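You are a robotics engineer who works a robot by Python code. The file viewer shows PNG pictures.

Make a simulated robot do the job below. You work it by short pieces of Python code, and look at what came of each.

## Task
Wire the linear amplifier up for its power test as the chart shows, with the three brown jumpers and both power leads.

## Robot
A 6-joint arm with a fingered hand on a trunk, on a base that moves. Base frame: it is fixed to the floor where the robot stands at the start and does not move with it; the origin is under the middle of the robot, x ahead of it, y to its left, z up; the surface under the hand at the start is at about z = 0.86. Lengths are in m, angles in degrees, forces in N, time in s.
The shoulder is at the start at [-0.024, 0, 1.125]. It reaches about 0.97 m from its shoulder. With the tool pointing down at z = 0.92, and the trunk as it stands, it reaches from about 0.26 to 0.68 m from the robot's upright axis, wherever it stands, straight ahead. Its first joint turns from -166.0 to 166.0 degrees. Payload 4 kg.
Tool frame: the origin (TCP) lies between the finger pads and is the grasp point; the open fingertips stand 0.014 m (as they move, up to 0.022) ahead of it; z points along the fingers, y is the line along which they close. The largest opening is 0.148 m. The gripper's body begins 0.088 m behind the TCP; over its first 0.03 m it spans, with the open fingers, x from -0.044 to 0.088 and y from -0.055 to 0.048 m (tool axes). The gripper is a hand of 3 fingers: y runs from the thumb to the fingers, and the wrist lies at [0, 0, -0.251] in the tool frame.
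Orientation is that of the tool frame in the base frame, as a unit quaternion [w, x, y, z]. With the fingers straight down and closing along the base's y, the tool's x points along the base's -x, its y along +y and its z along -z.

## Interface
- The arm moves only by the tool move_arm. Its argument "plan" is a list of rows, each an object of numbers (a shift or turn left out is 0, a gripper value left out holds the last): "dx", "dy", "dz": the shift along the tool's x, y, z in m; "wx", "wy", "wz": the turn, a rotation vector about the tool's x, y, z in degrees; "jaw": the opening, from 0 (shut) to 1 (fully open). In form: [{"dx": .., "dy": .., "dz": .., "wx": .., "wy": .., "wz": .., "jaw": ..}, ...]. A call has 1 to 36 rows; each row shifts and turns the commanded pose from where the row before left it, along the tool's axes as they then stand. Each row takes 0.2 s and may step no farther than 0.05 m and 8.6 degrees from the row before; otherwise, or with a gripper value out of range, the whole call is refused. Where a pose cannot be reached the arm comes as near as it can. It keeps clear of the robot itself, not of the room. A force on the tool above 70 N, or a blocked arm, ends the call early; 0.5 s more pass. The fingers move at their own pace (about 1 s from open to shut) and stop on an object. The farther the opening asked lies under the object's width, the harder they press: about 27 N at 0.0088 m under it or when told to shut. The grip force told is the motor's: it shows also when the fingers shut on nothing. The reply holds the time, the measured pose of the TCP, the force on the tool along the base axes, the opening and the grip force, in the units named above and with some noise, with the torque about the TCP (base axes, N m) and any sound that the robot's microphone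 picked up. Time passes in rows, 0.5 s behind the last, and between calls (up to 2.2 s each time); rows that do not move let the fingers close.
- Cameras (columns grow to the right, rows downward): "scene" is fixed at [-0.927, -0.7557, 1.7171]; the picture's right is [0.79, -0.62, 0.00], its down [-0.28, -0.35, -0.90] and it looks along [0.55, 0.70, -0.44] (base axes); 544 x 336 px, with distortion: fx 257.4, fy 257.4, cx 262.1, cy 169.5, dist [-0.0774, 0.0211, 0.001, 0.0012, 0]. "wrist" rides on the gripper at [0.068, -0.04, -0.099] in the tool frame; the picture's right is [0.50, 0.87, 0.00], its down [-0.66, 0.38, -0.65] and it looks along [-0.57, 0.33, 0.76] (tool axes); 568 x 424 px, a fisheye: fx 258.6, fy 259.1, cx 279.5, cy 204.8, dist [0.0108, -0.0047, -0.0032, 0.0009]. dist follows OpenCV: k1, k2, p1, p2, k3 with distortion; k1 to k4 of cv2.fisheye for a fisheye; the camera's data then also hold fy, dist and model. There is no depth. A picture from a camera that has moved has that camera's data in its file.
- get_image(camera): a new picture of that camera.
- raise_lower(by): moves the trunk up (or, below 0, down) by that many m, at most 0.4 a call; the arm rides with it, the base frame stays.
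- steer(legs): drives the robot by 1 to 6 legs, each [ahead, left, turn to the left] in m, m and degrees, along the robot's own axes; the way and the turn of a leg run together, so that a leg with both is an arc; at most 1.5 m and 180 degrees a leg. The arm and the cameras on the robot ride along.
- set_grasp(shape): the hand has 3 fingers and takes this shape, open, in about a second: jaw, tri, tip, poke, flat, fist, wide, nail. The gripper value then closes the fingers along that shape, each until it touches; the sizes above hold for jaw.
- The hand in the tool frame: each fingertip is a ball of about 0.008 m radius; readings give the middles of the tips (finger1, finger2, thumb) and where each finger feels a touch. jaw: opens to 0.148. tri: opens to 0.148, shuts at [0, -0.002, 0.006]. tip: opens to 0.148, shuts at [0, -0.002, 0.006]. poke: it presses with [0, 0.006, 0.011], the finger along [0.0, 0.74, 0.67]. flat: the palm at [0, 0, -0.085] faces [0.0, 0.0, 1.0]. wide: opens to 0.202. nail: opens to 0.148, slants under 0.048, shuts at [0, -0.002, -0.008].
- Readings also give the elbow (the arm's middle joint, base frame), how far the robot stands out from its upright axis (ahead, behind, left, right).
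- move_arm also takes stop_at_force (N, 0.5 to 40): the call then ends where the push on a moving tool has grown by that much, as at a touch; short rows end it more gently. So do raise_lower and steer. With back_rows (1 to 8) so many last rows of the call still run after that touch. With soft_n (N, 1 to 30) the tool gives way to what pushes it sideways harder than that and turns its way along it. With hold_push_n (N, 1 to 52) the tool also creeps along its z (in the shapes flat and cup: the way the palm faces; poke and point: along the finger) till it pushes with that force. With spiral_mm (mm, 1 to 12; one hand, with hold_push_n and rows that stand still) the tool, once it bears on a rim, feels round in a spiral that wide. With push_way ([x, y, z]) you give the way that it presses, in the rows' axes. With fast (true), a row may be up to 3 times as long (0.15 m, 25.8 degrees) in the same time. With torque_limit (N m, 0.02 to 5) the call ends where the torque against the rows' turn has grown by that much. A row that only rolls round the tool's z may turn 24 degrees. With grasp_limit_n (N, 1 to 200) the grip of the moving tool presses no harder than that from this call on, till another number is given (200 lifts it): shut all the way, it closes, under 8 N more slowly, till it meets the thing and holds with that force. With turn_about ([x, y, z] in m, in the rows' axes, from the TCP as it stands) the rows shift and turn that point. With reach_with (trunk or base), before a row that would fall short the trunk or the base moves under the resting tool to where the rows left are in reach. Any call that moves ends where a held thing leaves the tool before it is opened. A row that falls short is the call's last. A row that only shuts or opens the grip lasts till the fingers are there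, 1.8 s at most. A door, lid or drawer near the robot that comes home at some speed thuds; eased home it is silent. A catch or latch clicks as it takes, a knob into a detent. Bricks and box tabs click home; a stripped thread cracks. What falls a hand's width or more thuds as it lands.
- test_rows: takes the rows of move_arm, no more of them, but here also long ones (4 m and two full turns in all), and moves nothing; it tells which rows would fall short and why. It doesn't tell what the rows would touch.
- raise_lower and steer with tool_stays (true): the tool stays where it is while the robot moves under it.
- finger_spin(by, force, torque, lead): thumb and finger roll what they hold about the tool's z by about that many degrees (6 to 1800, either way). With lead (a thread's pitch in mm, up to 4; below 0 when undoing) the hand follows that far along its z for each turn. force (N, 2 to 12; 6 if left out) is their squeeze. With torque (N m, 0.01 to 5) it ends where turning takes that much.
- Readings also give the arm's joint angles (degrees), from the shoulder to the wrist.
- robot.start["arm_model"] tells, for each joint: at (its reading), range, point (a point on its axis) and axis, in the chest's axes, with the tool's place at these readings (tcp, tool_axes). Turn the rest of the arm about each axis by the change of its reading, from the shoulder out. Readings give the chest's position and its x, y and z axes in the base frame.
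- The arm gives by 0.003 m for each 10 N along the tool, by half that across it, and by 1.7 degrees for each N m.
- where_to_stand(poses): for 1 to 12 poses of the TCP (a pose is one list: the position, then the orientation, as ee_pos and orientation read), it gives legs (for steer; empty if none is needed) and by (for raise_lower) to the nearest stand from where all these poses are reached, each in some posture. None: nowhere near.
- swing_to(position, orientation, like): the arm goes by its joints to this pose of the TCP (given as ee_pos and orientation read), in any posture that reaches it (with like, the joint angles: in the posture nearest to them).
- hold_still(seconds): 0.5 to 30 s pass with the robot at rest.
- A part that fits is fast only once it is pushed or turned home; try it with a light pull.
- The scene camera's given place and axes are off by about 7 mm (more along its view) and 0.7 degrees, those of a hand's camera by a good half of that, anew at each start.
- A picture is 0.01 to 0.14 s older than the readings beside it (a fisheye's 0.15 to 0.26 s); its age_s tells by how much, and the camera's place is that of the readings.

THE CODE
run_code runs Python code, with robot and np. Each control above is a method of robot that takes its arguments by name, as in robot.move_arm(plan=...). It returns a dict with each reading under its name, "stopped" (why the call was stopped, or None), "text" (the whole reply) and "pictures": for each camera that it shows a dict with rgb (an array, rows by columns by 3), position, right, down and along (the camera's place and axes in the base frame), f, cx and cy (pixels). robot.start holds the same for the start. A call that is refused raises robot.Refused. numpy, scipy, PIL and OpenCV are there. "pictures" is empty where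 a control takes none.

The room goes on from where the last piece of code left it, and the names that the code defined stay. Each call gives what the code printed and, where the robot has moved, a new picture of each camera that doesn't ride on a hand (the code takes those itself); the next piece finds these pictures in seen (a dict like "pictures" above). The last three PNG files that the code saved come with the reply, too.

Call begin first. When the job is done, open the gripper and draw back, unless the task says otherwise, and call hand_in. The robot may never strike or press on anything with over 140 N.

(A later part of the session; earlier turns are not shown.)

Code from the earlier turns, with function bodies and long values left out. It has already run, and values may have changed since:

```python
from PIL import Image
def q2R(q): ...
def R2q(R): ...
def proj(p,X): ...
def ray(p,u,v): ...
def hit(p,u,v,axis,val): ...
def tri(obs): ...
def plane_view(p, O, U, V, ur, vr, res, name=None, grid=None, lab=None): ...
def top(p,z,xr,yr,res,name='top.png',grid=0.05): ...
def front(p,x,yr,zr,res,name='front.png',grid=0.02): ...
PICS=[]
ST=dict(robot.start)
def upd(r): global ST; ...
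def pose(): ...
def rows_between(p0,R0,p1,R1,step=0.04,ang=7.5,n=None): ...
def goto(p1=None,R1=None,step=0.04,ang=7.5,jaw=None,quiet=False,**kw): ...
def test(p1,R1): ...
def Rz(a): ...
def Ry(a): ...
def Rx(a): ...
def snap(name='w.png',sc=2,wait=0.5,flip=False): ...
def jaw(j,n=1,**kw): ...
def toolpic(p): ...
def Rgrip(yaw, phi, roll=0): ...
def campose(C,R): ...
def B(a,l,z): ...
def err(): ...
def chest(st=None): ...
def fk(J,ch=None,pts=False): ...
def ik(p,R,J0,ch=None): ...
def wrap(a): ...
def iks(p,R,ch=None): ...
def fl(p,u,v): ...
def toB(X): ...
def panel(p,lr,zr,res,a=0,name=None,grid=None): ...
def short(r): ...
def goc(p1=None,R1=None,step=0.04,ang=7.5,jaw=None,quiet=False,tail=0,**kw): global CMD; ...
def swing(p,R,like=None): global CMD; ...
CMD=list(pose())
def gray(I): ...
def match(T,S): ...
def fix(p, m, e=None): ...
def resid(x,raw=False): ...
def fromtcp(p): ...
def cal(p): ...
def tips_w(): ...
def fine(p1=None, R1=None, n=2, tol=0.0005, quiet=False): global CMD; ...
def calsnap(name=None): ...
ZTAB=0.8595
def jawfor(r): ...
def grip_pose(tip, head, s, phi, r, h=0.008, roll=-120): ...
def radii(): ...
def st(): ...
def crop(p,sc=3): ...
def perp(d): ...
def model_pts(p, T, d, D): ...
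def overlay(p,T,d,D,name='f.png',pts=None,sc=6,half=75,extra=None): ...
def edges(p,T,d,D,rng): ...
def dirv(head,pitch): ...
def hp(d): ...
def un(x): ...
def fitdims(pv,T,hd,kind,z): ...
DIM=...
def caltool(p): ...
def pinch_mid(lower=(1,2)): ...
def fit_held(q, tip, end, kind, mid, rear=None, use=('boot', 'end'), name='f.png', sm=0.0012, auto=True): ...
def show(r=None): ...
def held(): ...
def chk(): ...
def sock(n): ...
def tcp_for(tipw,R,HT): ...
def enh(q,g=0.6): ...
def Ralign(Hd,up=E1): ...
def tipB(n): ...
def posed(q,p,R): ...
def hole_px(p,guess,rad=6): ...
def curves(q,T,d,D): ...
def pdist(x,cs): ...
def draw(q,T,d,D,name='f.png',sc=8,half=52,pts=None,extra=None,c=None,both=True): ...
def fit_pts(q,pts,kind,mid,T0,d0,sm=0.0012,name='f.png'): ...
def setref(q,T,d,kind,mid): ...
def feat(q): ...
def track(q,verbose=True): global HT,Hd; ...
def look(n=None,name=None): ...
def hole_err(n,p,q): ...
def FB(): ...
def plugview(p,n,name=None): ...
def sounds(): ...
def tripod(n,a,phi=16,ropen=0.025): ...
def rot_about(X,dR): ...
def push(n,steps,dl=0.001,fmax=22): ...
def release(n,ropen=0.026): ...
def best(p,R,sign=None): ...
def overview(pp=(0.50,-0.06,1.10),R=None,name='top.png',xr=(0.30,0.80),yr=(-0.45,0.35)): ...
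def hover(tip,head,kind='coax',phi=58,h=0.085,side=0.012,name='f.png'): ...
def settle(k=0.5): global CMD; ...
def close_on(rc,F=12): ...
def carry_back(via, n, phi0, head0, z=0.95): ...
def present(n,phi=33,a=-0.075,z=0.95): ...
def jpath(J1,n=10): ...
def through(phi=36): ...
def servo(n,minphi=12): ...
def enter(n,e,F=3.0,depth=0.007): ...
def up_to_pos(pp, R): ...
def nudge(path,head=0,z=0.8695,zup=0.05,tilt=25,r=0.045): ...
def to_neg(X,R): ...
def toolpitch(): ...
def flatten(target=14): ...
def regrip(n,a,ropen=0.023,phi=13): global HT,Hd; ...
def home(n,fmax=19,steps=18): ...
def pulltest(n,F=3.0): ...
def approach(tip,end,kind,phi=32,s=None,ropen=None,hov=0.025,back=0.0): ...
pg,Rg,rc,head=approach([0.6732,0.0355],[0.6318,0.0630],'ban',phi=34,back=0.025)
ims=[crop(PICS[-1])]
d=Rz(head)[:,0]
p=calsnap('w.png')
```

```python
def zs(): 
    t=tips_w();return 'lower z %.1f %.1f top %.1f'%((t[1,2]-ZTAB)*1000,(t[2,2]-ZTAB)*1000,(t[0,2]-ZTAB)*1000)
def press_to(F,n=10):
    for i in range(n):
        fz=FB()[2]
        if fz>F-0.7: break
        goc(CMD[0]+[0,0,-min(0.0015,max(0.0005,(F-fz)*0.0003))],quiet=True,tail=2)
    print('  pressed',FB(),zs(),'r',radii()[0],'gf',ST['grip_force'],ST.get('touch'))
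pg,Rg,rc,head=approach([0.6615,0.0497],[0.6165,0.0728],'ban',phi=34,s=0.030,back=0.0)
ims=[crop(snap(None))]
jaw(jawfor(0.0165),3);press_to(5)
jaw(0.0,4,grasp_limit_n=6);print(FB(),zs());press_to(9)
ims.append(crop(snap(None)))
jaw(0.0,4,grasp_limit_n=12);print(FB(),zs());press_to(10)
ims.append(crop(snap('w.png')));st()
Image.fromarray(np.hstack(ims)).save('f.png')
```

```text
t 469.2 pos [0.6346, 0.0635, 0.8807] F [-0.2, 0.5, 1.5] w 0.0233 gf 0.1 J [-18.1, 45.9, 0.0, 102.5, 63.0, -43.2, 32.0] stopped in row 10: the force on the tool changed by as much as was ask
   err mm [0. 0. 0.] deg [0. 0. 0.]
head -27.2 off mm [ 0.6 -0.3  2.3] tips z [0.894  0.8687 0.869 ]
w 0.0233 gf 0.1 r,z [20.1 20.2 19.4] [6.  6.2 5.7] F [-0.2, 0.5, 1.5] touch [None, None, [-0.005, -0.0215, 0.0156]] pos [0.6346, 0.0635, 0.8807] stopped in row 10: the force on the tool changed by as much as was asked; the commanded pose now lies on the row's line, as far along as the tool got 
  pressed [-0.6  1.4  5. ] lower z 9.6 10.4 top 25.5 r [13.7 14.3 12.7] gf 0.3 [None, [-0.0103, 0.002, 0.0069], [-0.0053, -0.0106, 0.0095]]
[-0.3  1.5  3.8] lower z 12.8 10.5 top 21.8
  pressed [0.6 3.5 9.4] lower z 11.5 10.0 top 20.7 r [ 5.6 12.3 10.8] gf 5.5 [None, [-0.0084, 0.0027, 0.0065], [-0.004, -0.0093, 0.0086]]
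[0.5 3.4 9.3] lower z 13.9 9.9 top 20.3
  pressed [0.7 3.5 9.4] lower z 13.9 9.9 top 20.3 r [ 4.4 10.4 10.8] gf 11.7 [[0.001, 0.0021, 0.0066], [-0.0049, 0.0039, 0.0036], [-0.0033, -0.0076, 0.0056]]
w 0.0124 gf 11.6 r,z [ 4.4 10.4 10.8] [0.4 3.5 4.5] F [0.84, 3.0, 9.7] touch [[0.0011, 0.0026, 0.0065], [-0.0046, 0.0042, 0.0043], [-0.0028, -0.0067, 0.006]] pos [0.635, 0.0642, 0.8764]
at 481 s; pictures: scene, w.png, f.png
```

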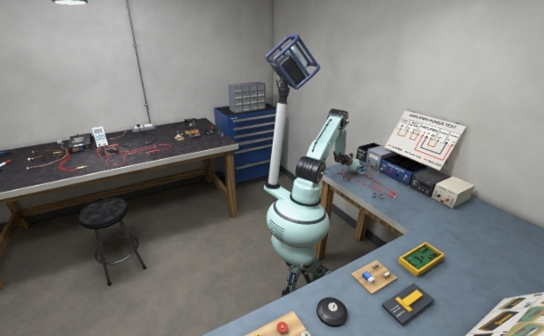

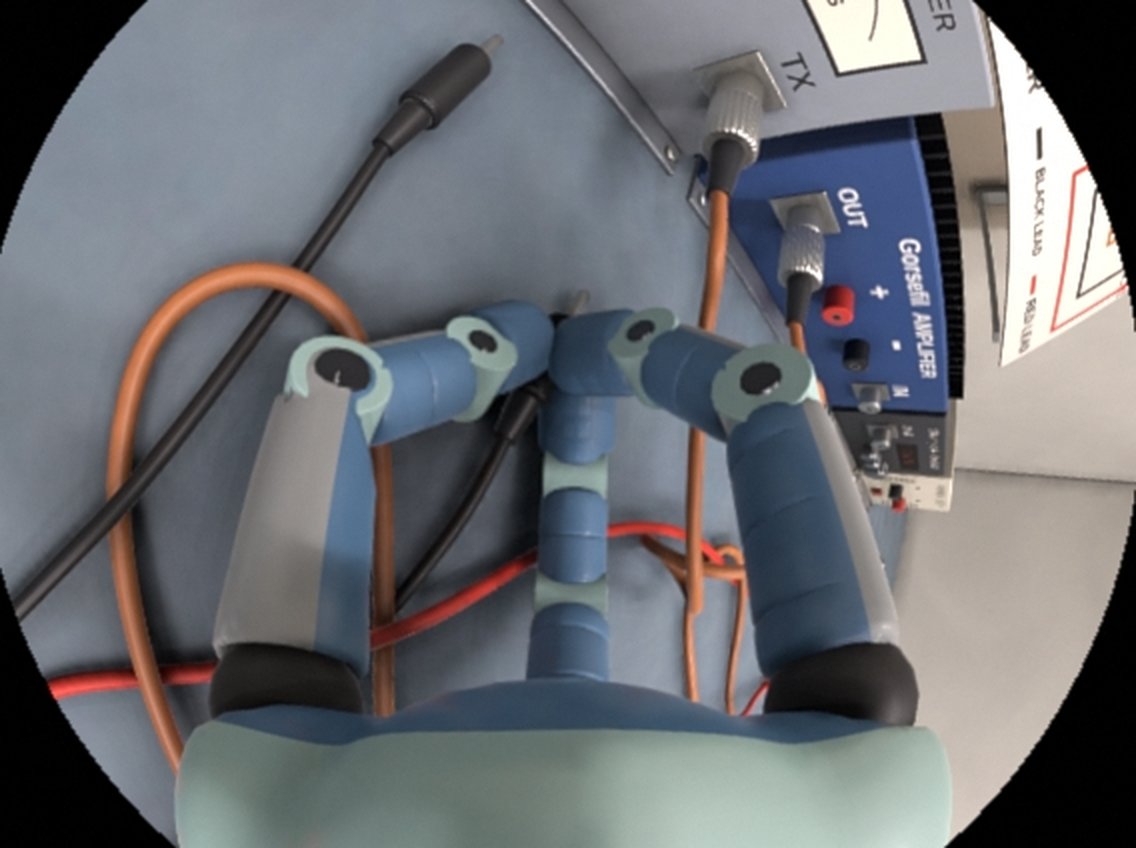

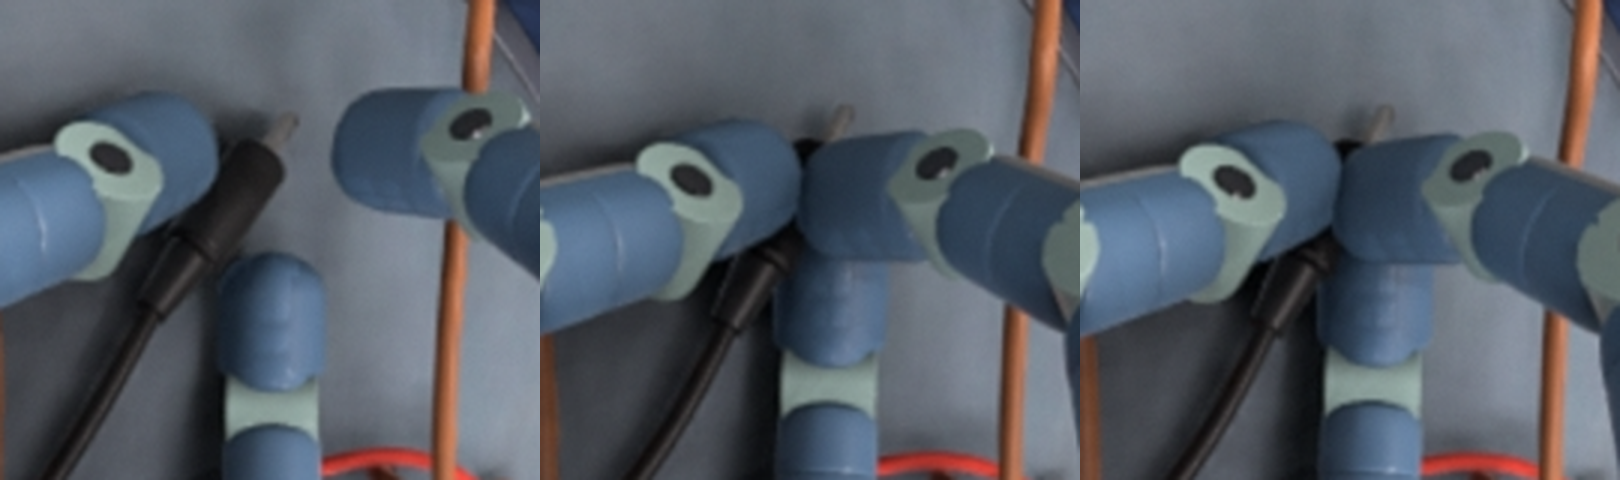

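```python
print(ST['fingertips'])
qs=[caltool(PICS[i]) for i in(-3,-1)]
ims=[]
for q,pp in zip(qs,(PICS[-3],PICS[-1])):
    R=pp['R'];T=R.T@(np.array([0.6615,0.0497,ZTAB+0.0057])-pp['tcp']);d=R.T@Rz(head)[:,0]
    ims.append(np.array(draw(enh(q),T,d,DIM['ban'],None,c=(270,182),half=45,sc=8,extra=pp['tips'])))
Image.fromarray(np.vstack(ims)).save('f.png')
```

```text
[[0.0038, 0.0022, 0.0004], [-0.0067, 0.0091, 0.0035], [0.0, -0.0108, 0.0045]]
at 481 s; pictures: f.png
```

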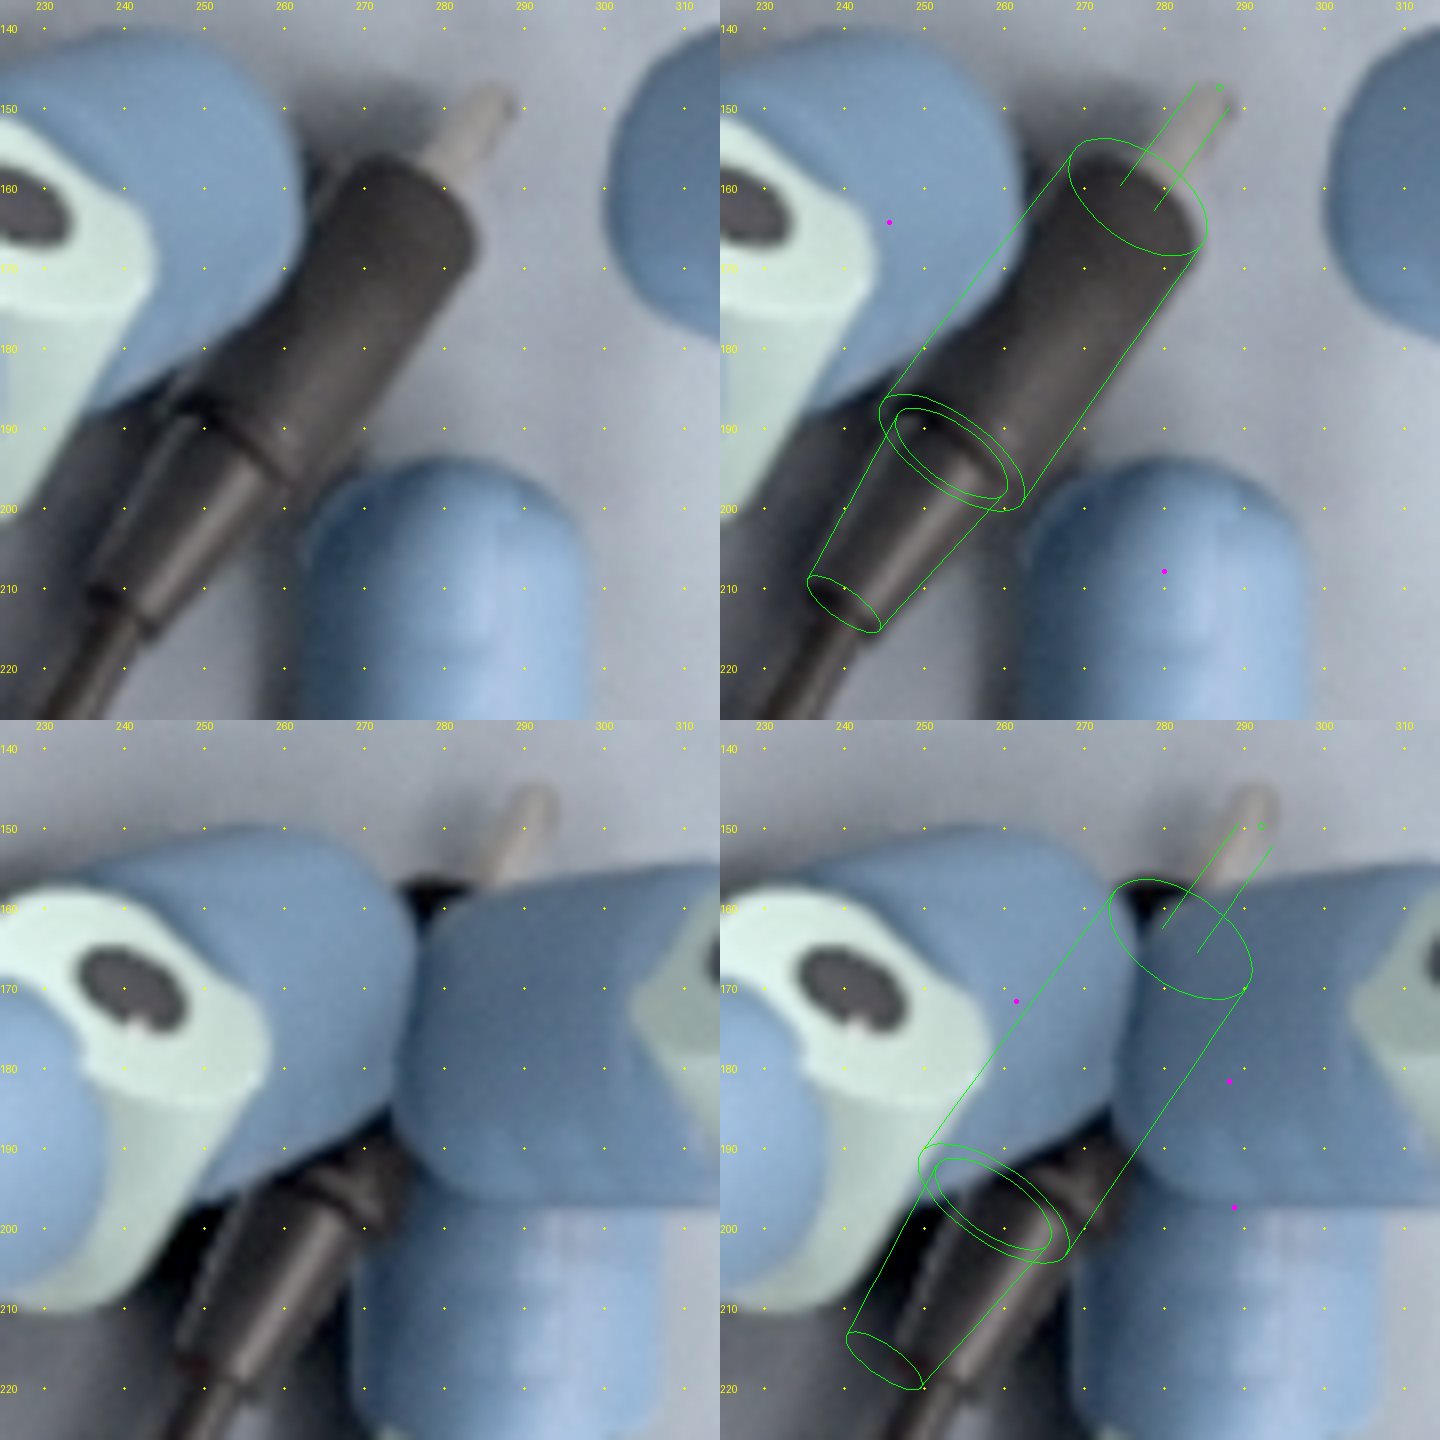

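```python
goc(CMD[0]+[0,0,0.006],step=0.002,quiet=True,tail=1);st();print(ST['fingertips'])
goc(CMD[0]+[0,0,0.008],step=0.003,quiet=True,tail=1);st();print(ST['fingertips'])
upd(robot.hold_still(seconds=3))
p=snap(None);st();print(ST['fingertips']);q=caltool(p)
mid=pinch_mid();Hd=np.array([0.44,0.25,0.86]);Hd/=np.linalg.norm(Hd);HT=mid+0.031*Hd
draw(enh(q),HT,Hd,DIM['ban'],'f.png',c=(270,182),half=48,extra=p['tips'])
```

```text
w 0.0114 gf 0.0 r,z [ 5.1  9.2 10.3] [1.1 3.7 4.7] F [-1.2, 0.9, 3.3] touch None pos [0.6356, 0.0635, 0.8796]  
[[0.0051, 0.0014, 0.0011], [-0.0059, 0.0081, 0.0037], [-0.0008, -0.0103, 0.0047]]
t 483.6 pos [0.634, 0.0648, 0.8846] F [-0.3, 0.5, 0.4] w 0.0002 gf 2.0 J [-18.2, 45.3, 0.0, 102.8, 63.2, -43.1, 31.8] stopped in row 4: the held thing left the tool; the commanded pose is 
   err mm [0. 0. 0.] deg [0. 0. 0.]
w 0.0002 gf 2.0 r,z [ 4.4 10.7 10.7] [6.8 7.4 7.1] F [-0.3, 0.5, 0.4] touch None pos [0.634, 0.0648, 0.8846] stopped in row 4: the held thing left the tool; the commanded pose is now the measured one 
[[0.0035, 0.0028, 0.0068], [-0.0093, 0.0053, 0.0074], [-0.0002, -0.0107, 0.0071]]
w 0.0002 gf 4.9 r,z [5.7 8.2 8.3] [7.2 7.3 6.2] F [-0.45, -0.96, 1.3] touch None pos [0.6337, 0.0645, 0.8847]  
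[[0.0047, 0.0032, 0.0072], [-0.007, 0.0042, 0.0073], [-0.0004, -0.0083, 0.0062]]
at 487 s; pictures: scene, f.png
```

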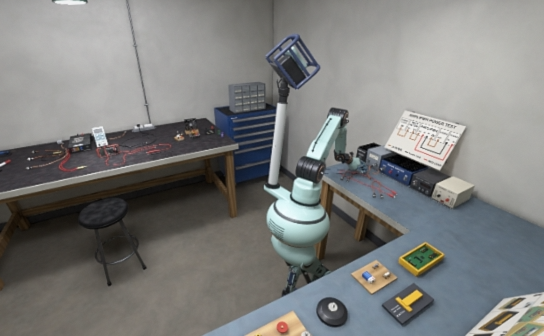

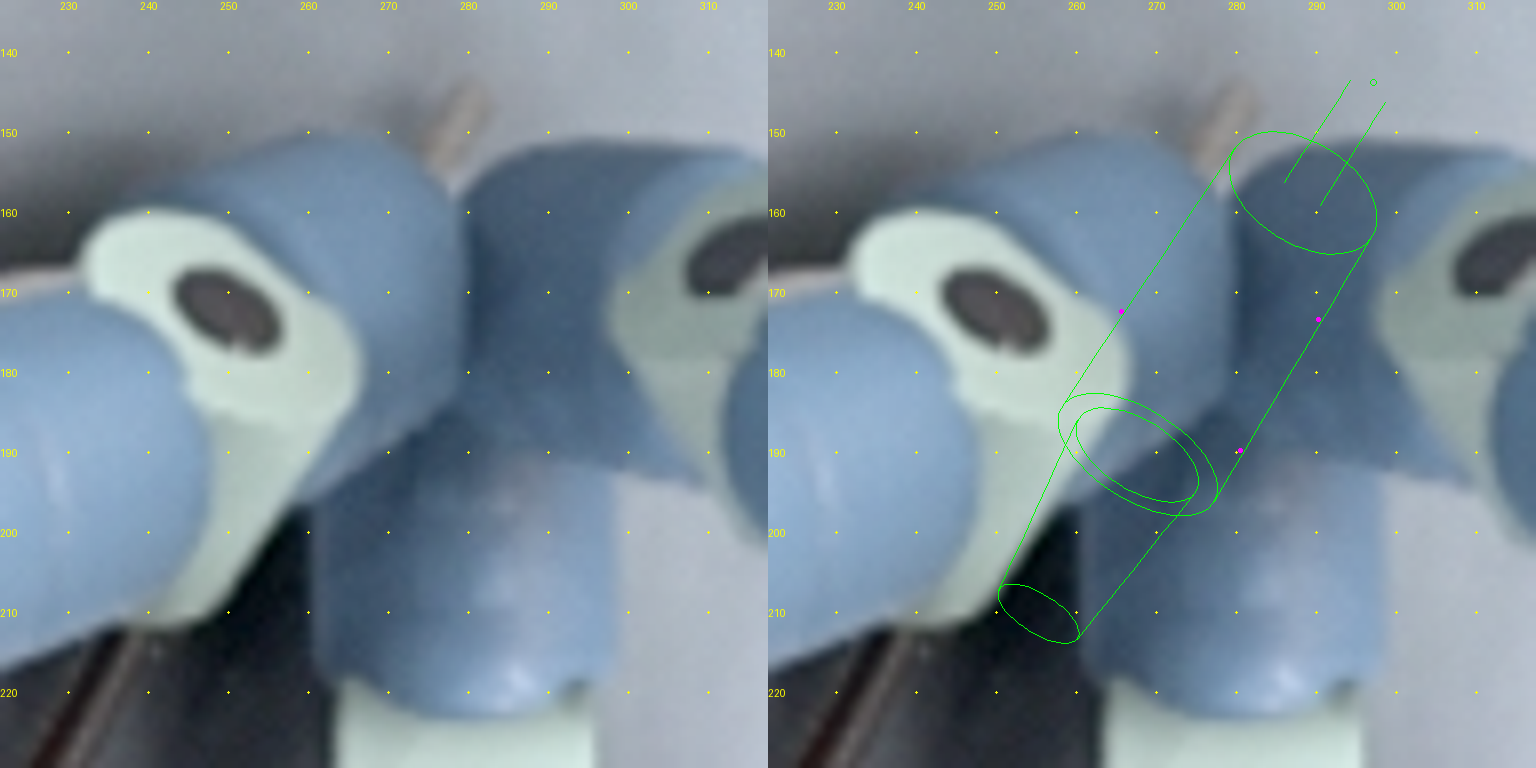

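```python
goc(CMD[0]+[0,0,0.02],jaw=0.15,quiet=True)
goc(CMD[0]+[-0.02,0,0.07],quiet=True)
for roll in (120,0,-120):
    for hh in (-27+90,-27-90): print(roll,hh,iks([0.635,0.063,0.93],Rgrip(hh,90,roll)))
```

```text
120 63 [(array([  -6.,   49.,    0.,   59.,   -1.,   64., -117.]), 51.0), (array([ -6.,  49.,   0.,  59., 179., -64.,  63.]), -15.0)]
120 -117 [(array([-6., 49.,  0., 59., -1., 64., 63.]), 51.0), (array([  -6.,   49.,    0.,   59.,  179.,  -64., -117.]), -15.0)]
0 63 [(array([ -6.,  49.,   0.,  59.,  -1.,  64., 123.]), 49.0), (array([ -6.,  49.,   0.,  59., 179., -64., -57.]), -15.0)]
0 -117 [(array([ -6.,  49.,   0.,  59.,  -1.,  64., -57.]), 51.0), (array([ -6.,  49.,   0.,  59., 179., -64., 123.]), -15.0)]
-120 63 [(array([-6., 49.,  0., 59., -1., 64.,  3.]), 51.0), (array([  -6.,   49.,    0.,   59.,  179.,  -64., -177.]), -15.0)]
-120 -117 [(array([  -6.,   49.,    0.,   59.,   -1.,   64., -177.]), -5.0), (array([ -6.,  49.,   0.,  59., 179., -64.,   3.]), -15.0)]
at 489 s; pictures: scene
```

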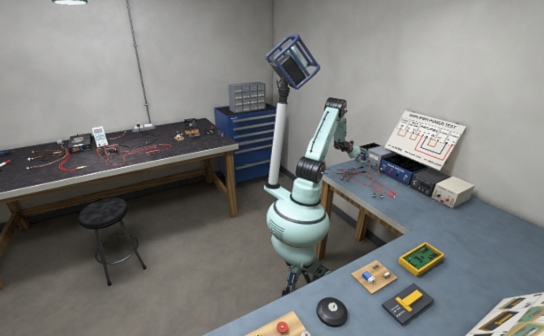

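```python
Rn_=Rgrip(63,90,0)
goc(CMD[0]+[-0.03,0,0.04],quiet=True)
up_to_pos(np.array([0.60,0.07,1.02]),Rn_)
upd(robot.set_grasp(shape='nail'));show()
goc([0.625,0.07,0.95],Rn_,quiet=True,tail=2);settle(0.6)
p=calsnap('w.png');top(p,ZTAB+0.0057,(0.56,0.72),(-0.0,0.16),0.00018,'f.png',0.01)
```

```text
t 493.0 pos [0.5995, 0.07, 1.0196] F [0.0, 0.2, 0.1] w 0.0217 gf 0.1 J [-6.7, 37.8, 0.0, 66.2, -1.0, 68.6, 124.2] 
   err mm [-0.5  0.  -0.4] deg [-0.08  0.14 -0.18]
t 493.9 pos [0.5997, 0.0697, 1.0199] F [0.2, -0.4, -0.4] w 0.1391 gf 0.1 J [-6.7, 37.8, 0.0, 66.2, -1.0, 68.6, 124.0]
at 496 s; pictures: scene, w.png, f.png
```

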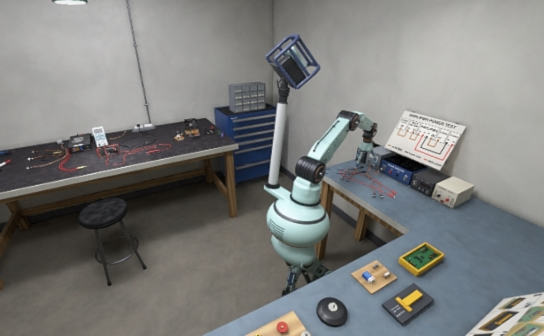

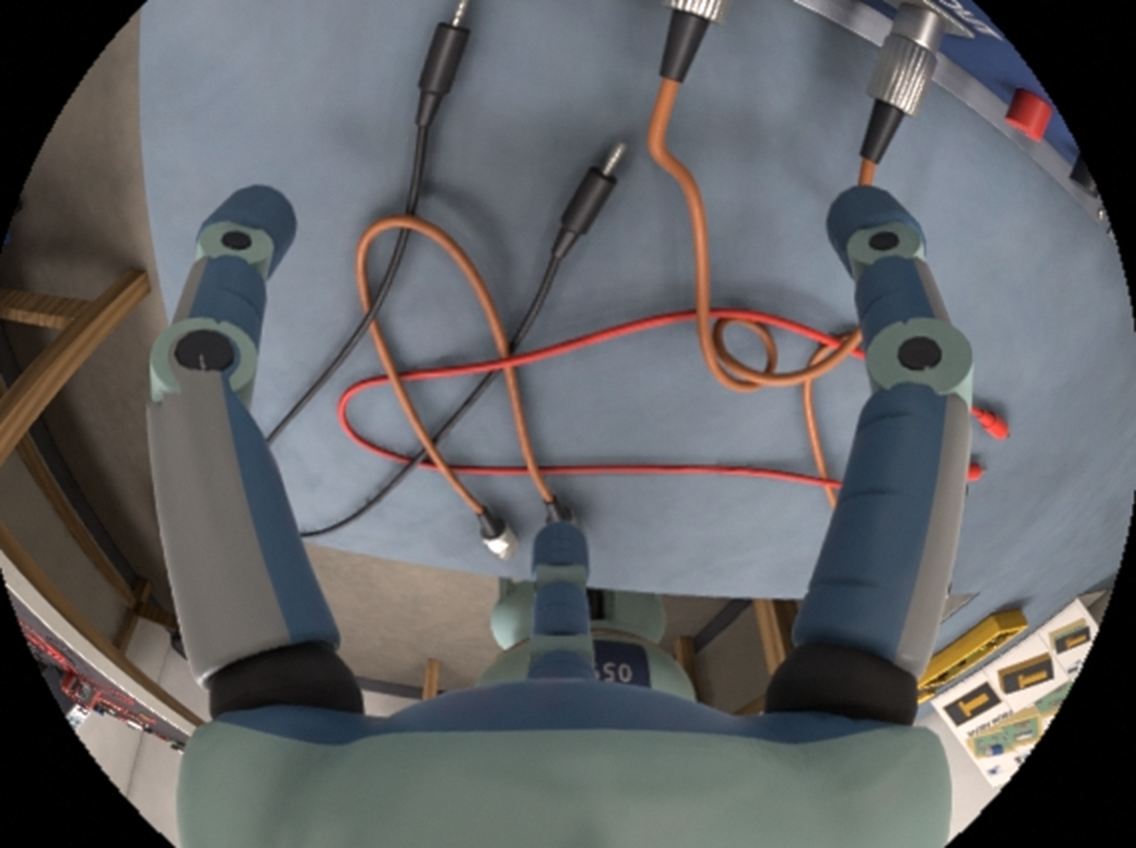

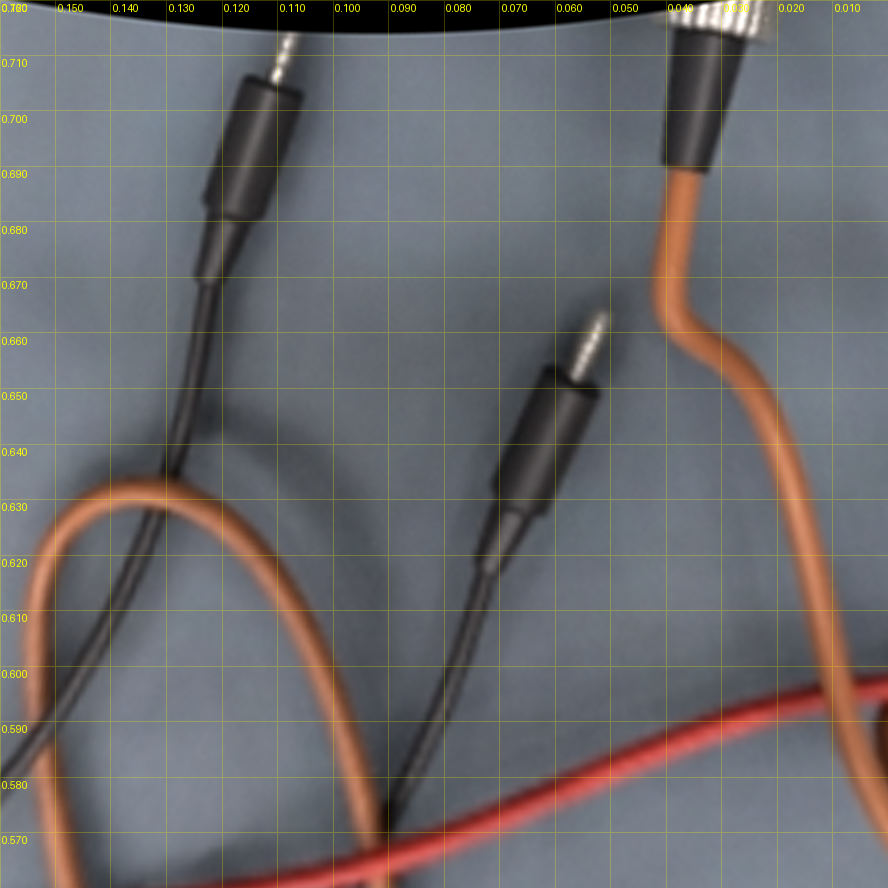

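```python
def nail_pose(tip,end,side,s=0.030,r=0.024):
    head=np.degrees(np.arctan2(tip[1]-end[1],tip[0]-end[0]));d=Rz(head)[:,0]
    R=Rgrip(head+90*side,90,0);X=np.array([tip[0],tip[1],ZTAB])-s*d+R@np.array([0,0.25*r,0])
    return X,R,head
X,Rn_,head=nail_pose([0.664,0.051],[0.617,0.072],-1)
goc([0.60,0.07,0.98],quiet=True,jaw=jawfor(0.024))
goc([0.60,0.07,0.98],Rgrip(-25,90,0),quiet=True)
goc([0.60,0.07,0.98],Rn_,quiet=True);show()
goc(X+[0,0,0.04],Rn_,quiet=True,tail=2);settle(0.6)
goc(X+[0,0,0.022],Rn_,quiet=True,step=0.005);settle(0.4);st()
goc(X+[0,0,-0.002],step=0.0015,stop_at_force=3,quiet=True);print((pose()[0]-X)*1000);st()
p=snap('w.png');st()
```

```text
t 498.8 pos [0.599, 0.0675, 0.9795] F [0.0, 0.8, 0.5] w 0.0324 gf 0.1 J [-6.0, 40.0, 0.0, 68.9, 0.0, 63.5, 172.5] 
    {'out of reach, approached as far as the arm can': 'row 8 (row 8: joint 6 at its end (1 is at the shoulder); short by 0.001 m and 7.0 degrees)'}
   err mm [0. 0. 0.] deg [0. 0. 0.]
Traceback (most recent call last):
  File "code84", line 8, in <module>
    goc([0.60,0.07,0.98],Rgrip(-25,90,0),quiet=True)
    ~~~^^^^^^^^^^^^^^^^^^^^^^^^^^^^^^^^^^^^^^^^^^^^^
  File "code14", line 15, in goc
    if short(r): raise RuntimeError('short')
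                 ^^^^^^^^^^^^^^^^^^^^^^^^^^^
RuntimeError: short
at 499 s; pictures: scene
```

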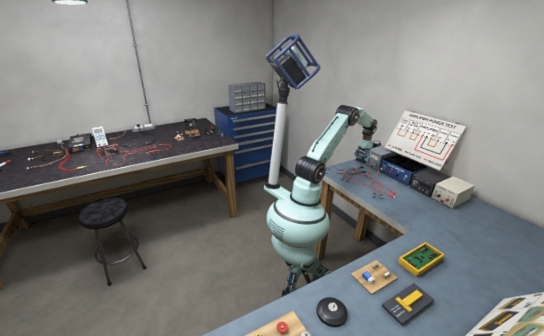

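```python
for hh in (80,160,246): goc([0.60,0.07,0.98],Rgrip(hh,90,0),quiet=True)
goc([0.60,0.07,0.98],Rn_,quiet=True);show()
goc(X+[0,0,0.04],Rn_,quiet=True,tail=2);settle(0.6)
goc(X+[0,0,0.022],Rn_,quiet=True,step=0.005);settle(0.4);st()
goc(X+[0,0,-0.002],step=0.0015,stop_at_force=3,quiet=True);print((pose()[0]-X)*1000);st()
p=snap('w.png');st()
```

```text
t 507.0 pos [0.6019, 0.0696, 0.9816] F [-0.1, 0.2, -0.7] w 0.0323 gf 0.0 J [-6.5, 40.1, 0.0, 68.4, -0.8, 64.0, -59.2] 
w 0.0322 gf 0.0 r,z [23.2 24.6 24.6] [-8.5 -8.3 -7.7] F [0.66, 0.22, 0.48] touch None pos [0.6375, 0.0692, 0.8819]  
[-0.6574  0.9837  0.4   ]
w 0.0316 gf 0.1 r,z [23.2 24.6 24.6] [-8.5 -8.3 -7.7] F [1.6, 2.0, 2.2] touch None pos [0.6384, 0.0697, 0.8599]  
w 0.0321 gf 0.1 r,z [24.3 24.6 24.6] [-7.8 -8.3 -7.7] F [1.14, 0.45, 1.56] touch [None, [-0.0173, 0.0099, 0.0003], None] pos [0.6383, 0.0697, 0.8598]
at 515 s; pictures: scene, w.png
```

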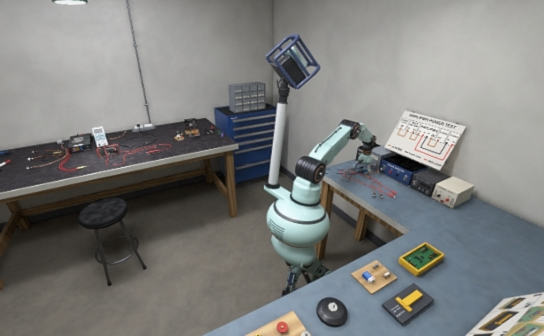

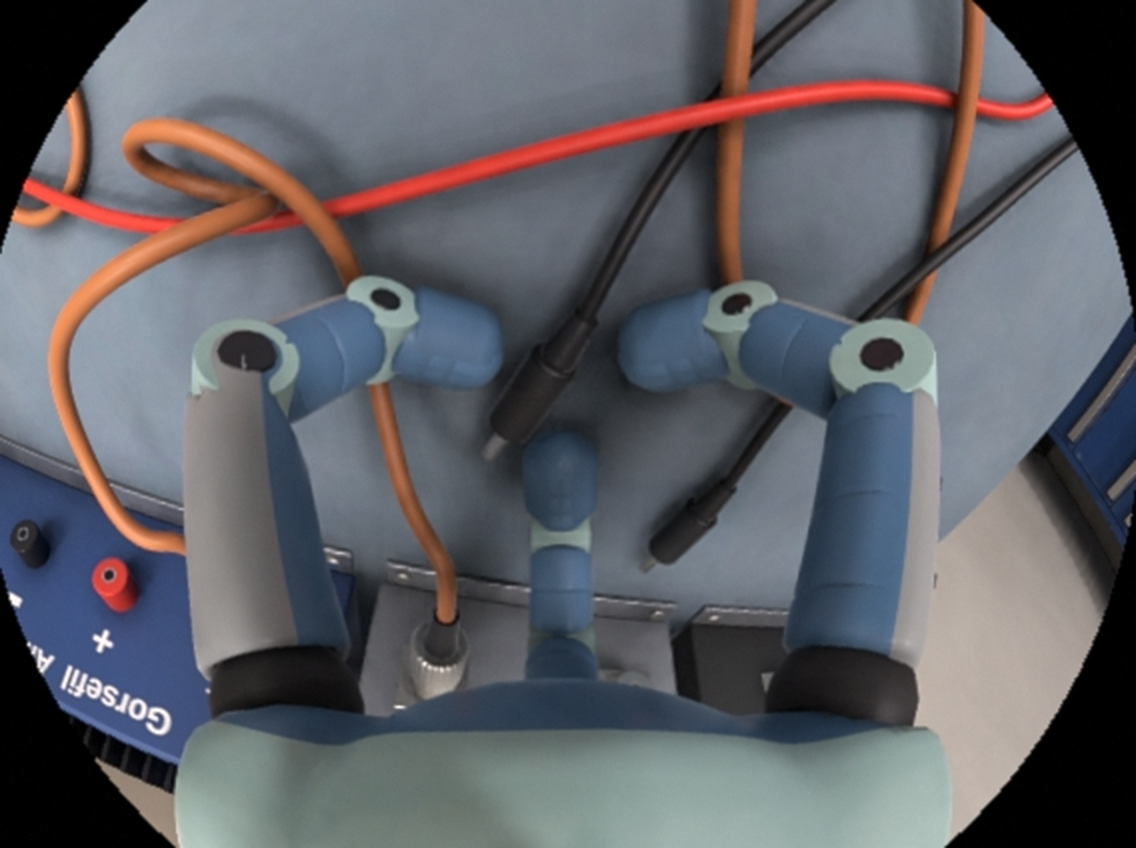

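```python
def sync():
    global CMD
    CMD=list(pose())
r=upd(robot.move_arm(plan=[dict(jaw=0.0),{},{},{}],grasp_limit_n=6,hold_push_n=3));st();print(ST['fingertips']);sync()
ims=[crop(snap(None))];st()
goc(CMD[0]+[0,0,0.012],step=0.004,quiet=True,tail=1);st();print(ST['fingertips'])
ims.append(crop(snap('w.png')));st()
Image.fromarray(np.hstack(ims)).save('f.png')
```

```text
w 0.0135 gf 6.3 r,z [10.9 11.3 16.1] [ -9.6 -10.2  -8.4] F [-0.54, -0.95, 3.13] touch [[0.0074, 0.0011, -0.0096], [-0.0079, 0.0007, -0.008], [-0.0004, -0.0118, -0.0058]] pos [0.6368, 0.0672, 0.8593]  
[[0.0089, 0.0064, -0.0096], [-0.0089, 0.0072, -0.0102], [0.0002, -0.0161, -0.0084]]
w 0.0135 gf 5.8 r,z [10.9 11.3 16.1] [ -9.6 -10.2  -8.4] F [-1.19, -1.97, 3.81] touch [[0.0072, 0.0001, -0.0098], [-0.0083, 0.0006, -0.0081], [-0.0003, -0.0122, -0.0052]] pos [0.6368, 0.0673, 0.8593]  
w 0.0127 gf 6.1 r,z [10.9 11.3 16.1] [ -9.6 -10.2  -8.4] F [-0.3, -0.1, -0.8] touch [[0.0071, 0.0015, -0.0082], [-0.0079, -0.0004, -0.0063], [0.0004, -0.0099, -0.0074]] pos [0.6387, 0.0674, 0.8706]  
[[0.0089, 0.0064, -0.0096], [-0.0089, 0.0072, -0.0102], [0.0002, -0.0161, -0.0084]]
w 0.0127 gf 6.4 r,z [10.9 11.3 16.1] [ -9.6 -10.2  -8.4] F [0.14, 0.03, -0.19] touch [[0.0072, 0.0013, -0.0083], [-0.0076, 0.0007, -0.0077], [-0.0007, -0.0101, -0.0074]] pos [0.6388, 0.0674, 0.8702]
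at 519 s; pictures: scene, w.png, f.png
```

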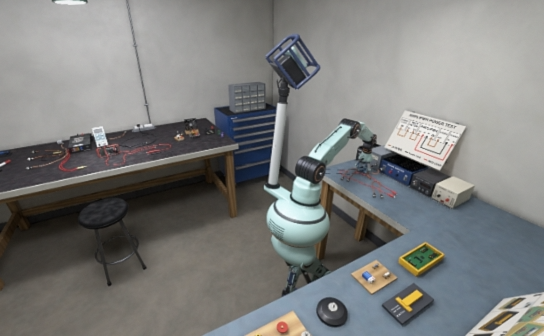

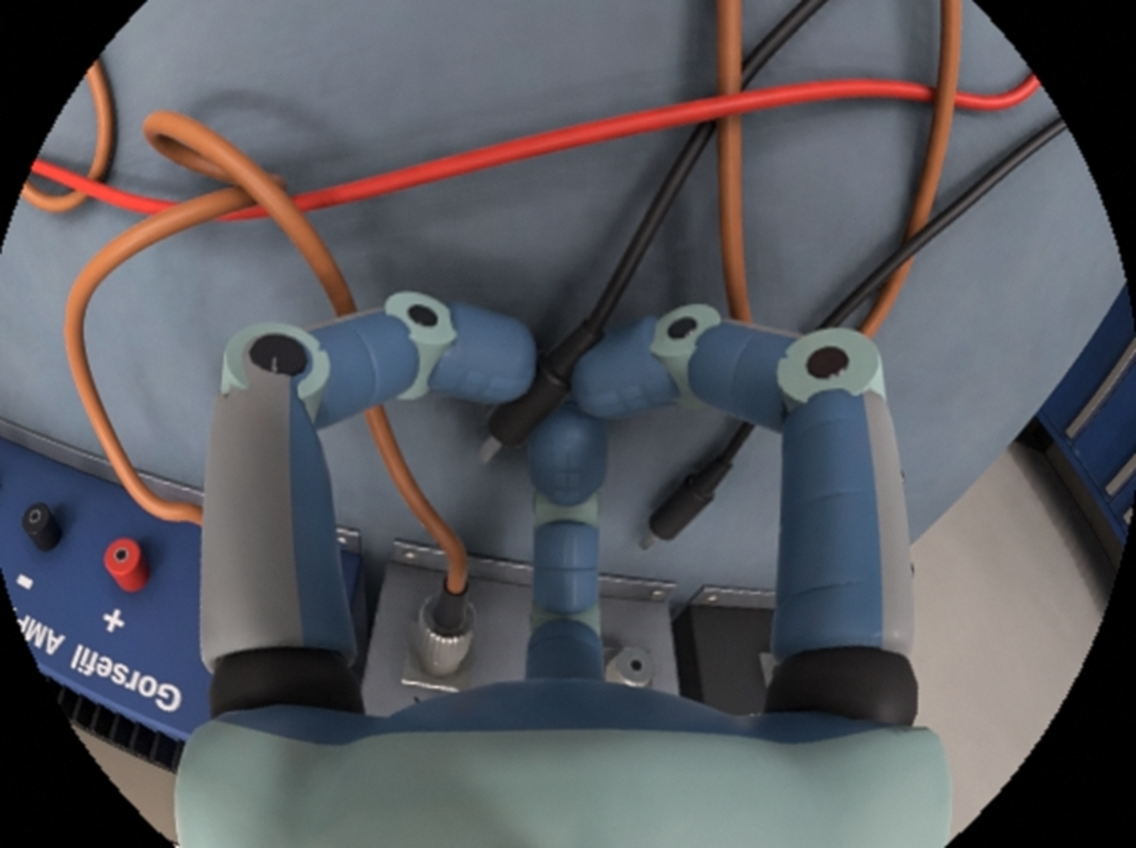

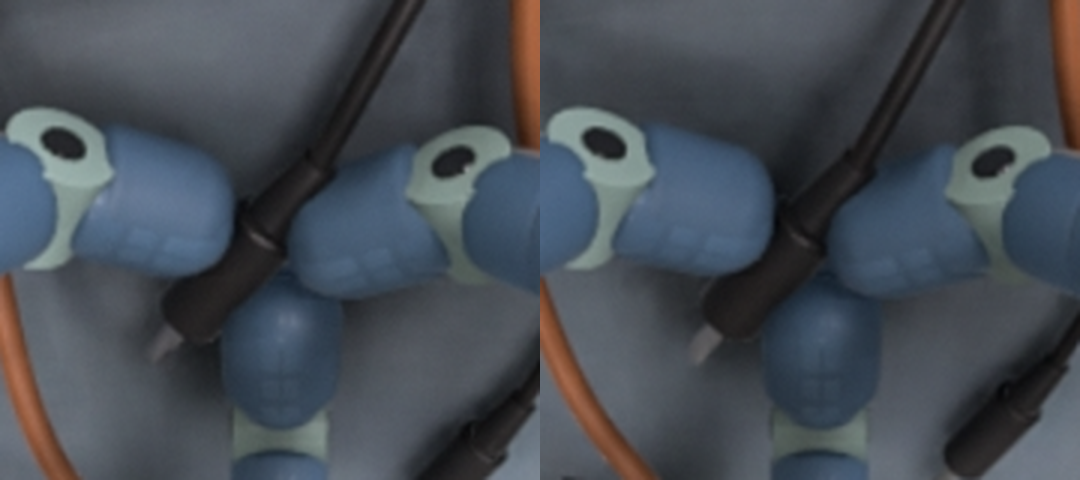

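```python
jaw(0.0,4,grasp_limit_n=12);st()
upd(robot.hold_still(seconds=4));st();print(ST['fingertips'])
p=snap(None);q=caltool(p)
draw(enh(q),np.array([-0.030,-0.0045,-0.007]),np.array([-1.,0,0]),DIM['ban'],'f.png',c=(270,195),half=50)
```

```text
w 0.0095 gf 8.4 r,z [ 9.3  9.  14.9] [ -9.4 -10.   -8.2] F [0.0, -0.06, -0.25] touch [[0.005, 0.0014, -0.0082], [-0.0049, 0.0023, -0.0064], [-0.0012, -0.0107, -0.008]] pos [0.6388, 0.0674, 0.8701]  
w 0.0094 gf 8.2 r,z [ 9.3  9.  14.9] [ -9.4 -10.   -8.2] F [0.0, 0.03, -0.17] touch [[0.005, 0.0023, -0.0082], [-0.0049, 0.002, -0.0069], [-0.0014, -0.0106, -0.0068]] pos [0.6388, 0.0674, 0.8701]  
[[0.0071, 0.0063, -0.0094], [-0.0065, 0.0067, -0.01], [-0.0005, -0.0149, -0.0082]]
at 525 s; pictures: scene, f.png
```

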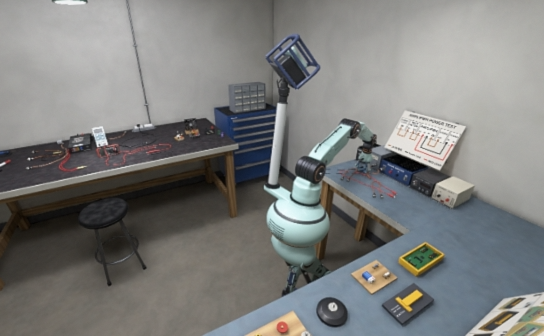

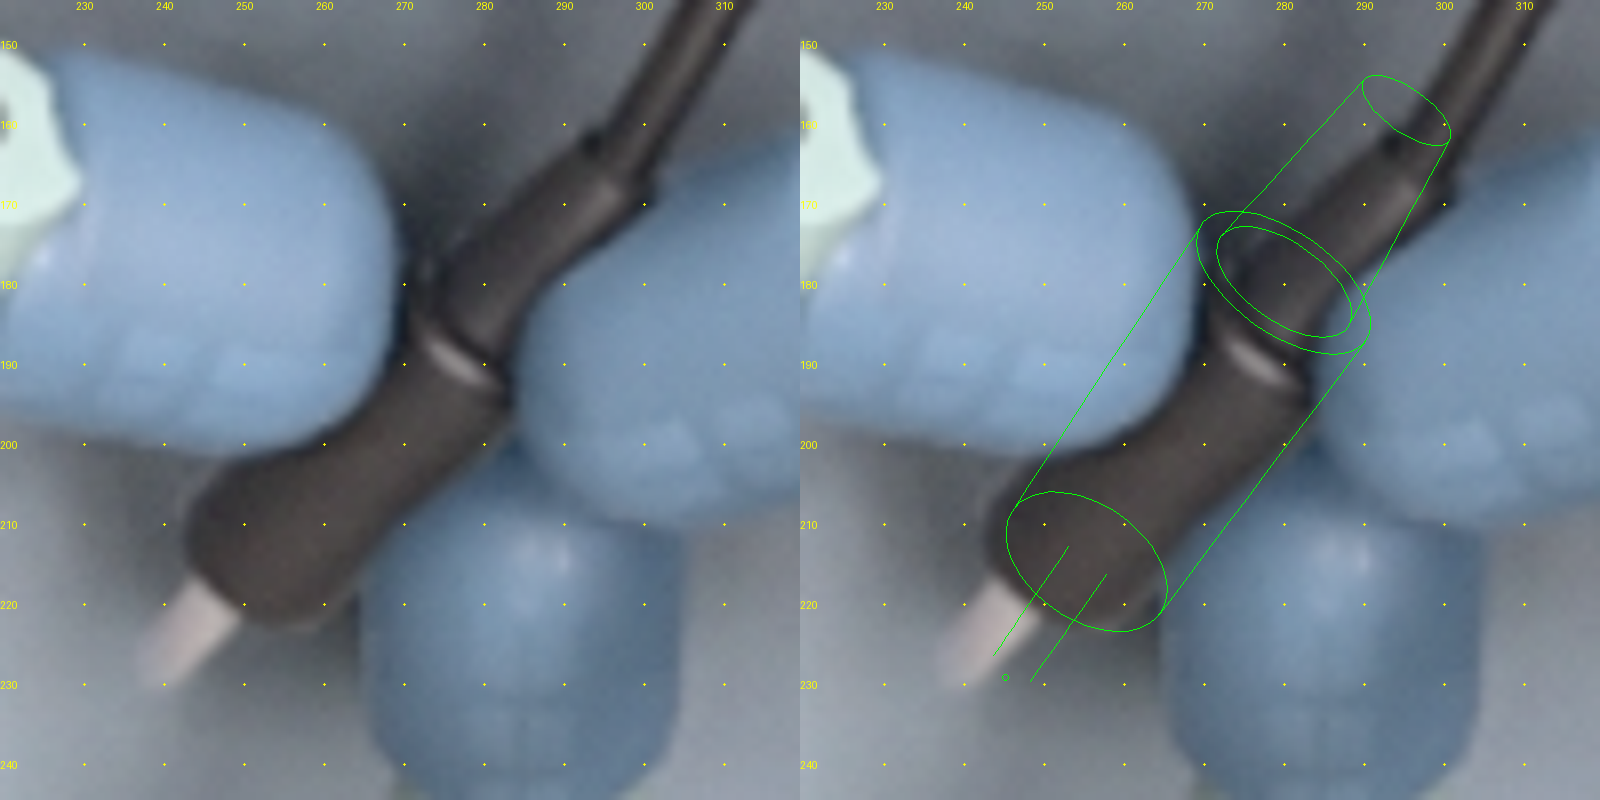

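```python
def Rnail(head,tilt=0,roll=0):
    # thumb on the right, plug along tool -x toward heading; tilt leans the wrist back (nose up)
    return Rz(head)@Ry(-tilt)@Rx(roll)@Rgrip(-90,90,0)
def scene_crop(name='s.png'):
    s=robot.get_image(camera='scene')['pictures']['scene']
    Image.fromarray(s['rgb'][130:240,315:495]).resize((1260,770),Image.LANCZOS).save(name);return s
goc([0.632,0.062,0.90],step=0.008,quiet=True,stop_at_force=3);chk()
goc([0.615,0.02,0.935],Rnail(-45),step=0.008,ang=3,quiet=True,stop_at_force=3);chk();st()
goc([0.59,-0.10,0.95],Rnail(-70),step=0.01,ang=3,quiet=True,stop_at_force=3);chk();st()
p=snap('w.png');s_=scene_crop()
```

```text
w 0.0094 gf 8.2 r,z [ 9.3  9.  14.9] [ -9.4 -10.   -8.2] F [0.3, 0.9, 0.1] touch [[0.0055, 0.0019, -0.0081], [-0.0052, 0.002, -0.0062], [-0.0006, -0.0094, -0.0074]] pos [0.6176, 0.0195, 0.9345]  
w 0.0094 gf 7.9 r,z [ 9.3  9.  14.9] [ -9.4 -10.   -8.2] F [-0.2, 0.8, -0.3] touch [[0.0049, 0.0013, -0.0085], [-0.0045, 0.0024, -0.0058], [-0.0009, -0.01, -0.0071]] pos [0.5905, -0.0976, 0.9505]
at 535 s; pictures: scene, w.png, s.png
```

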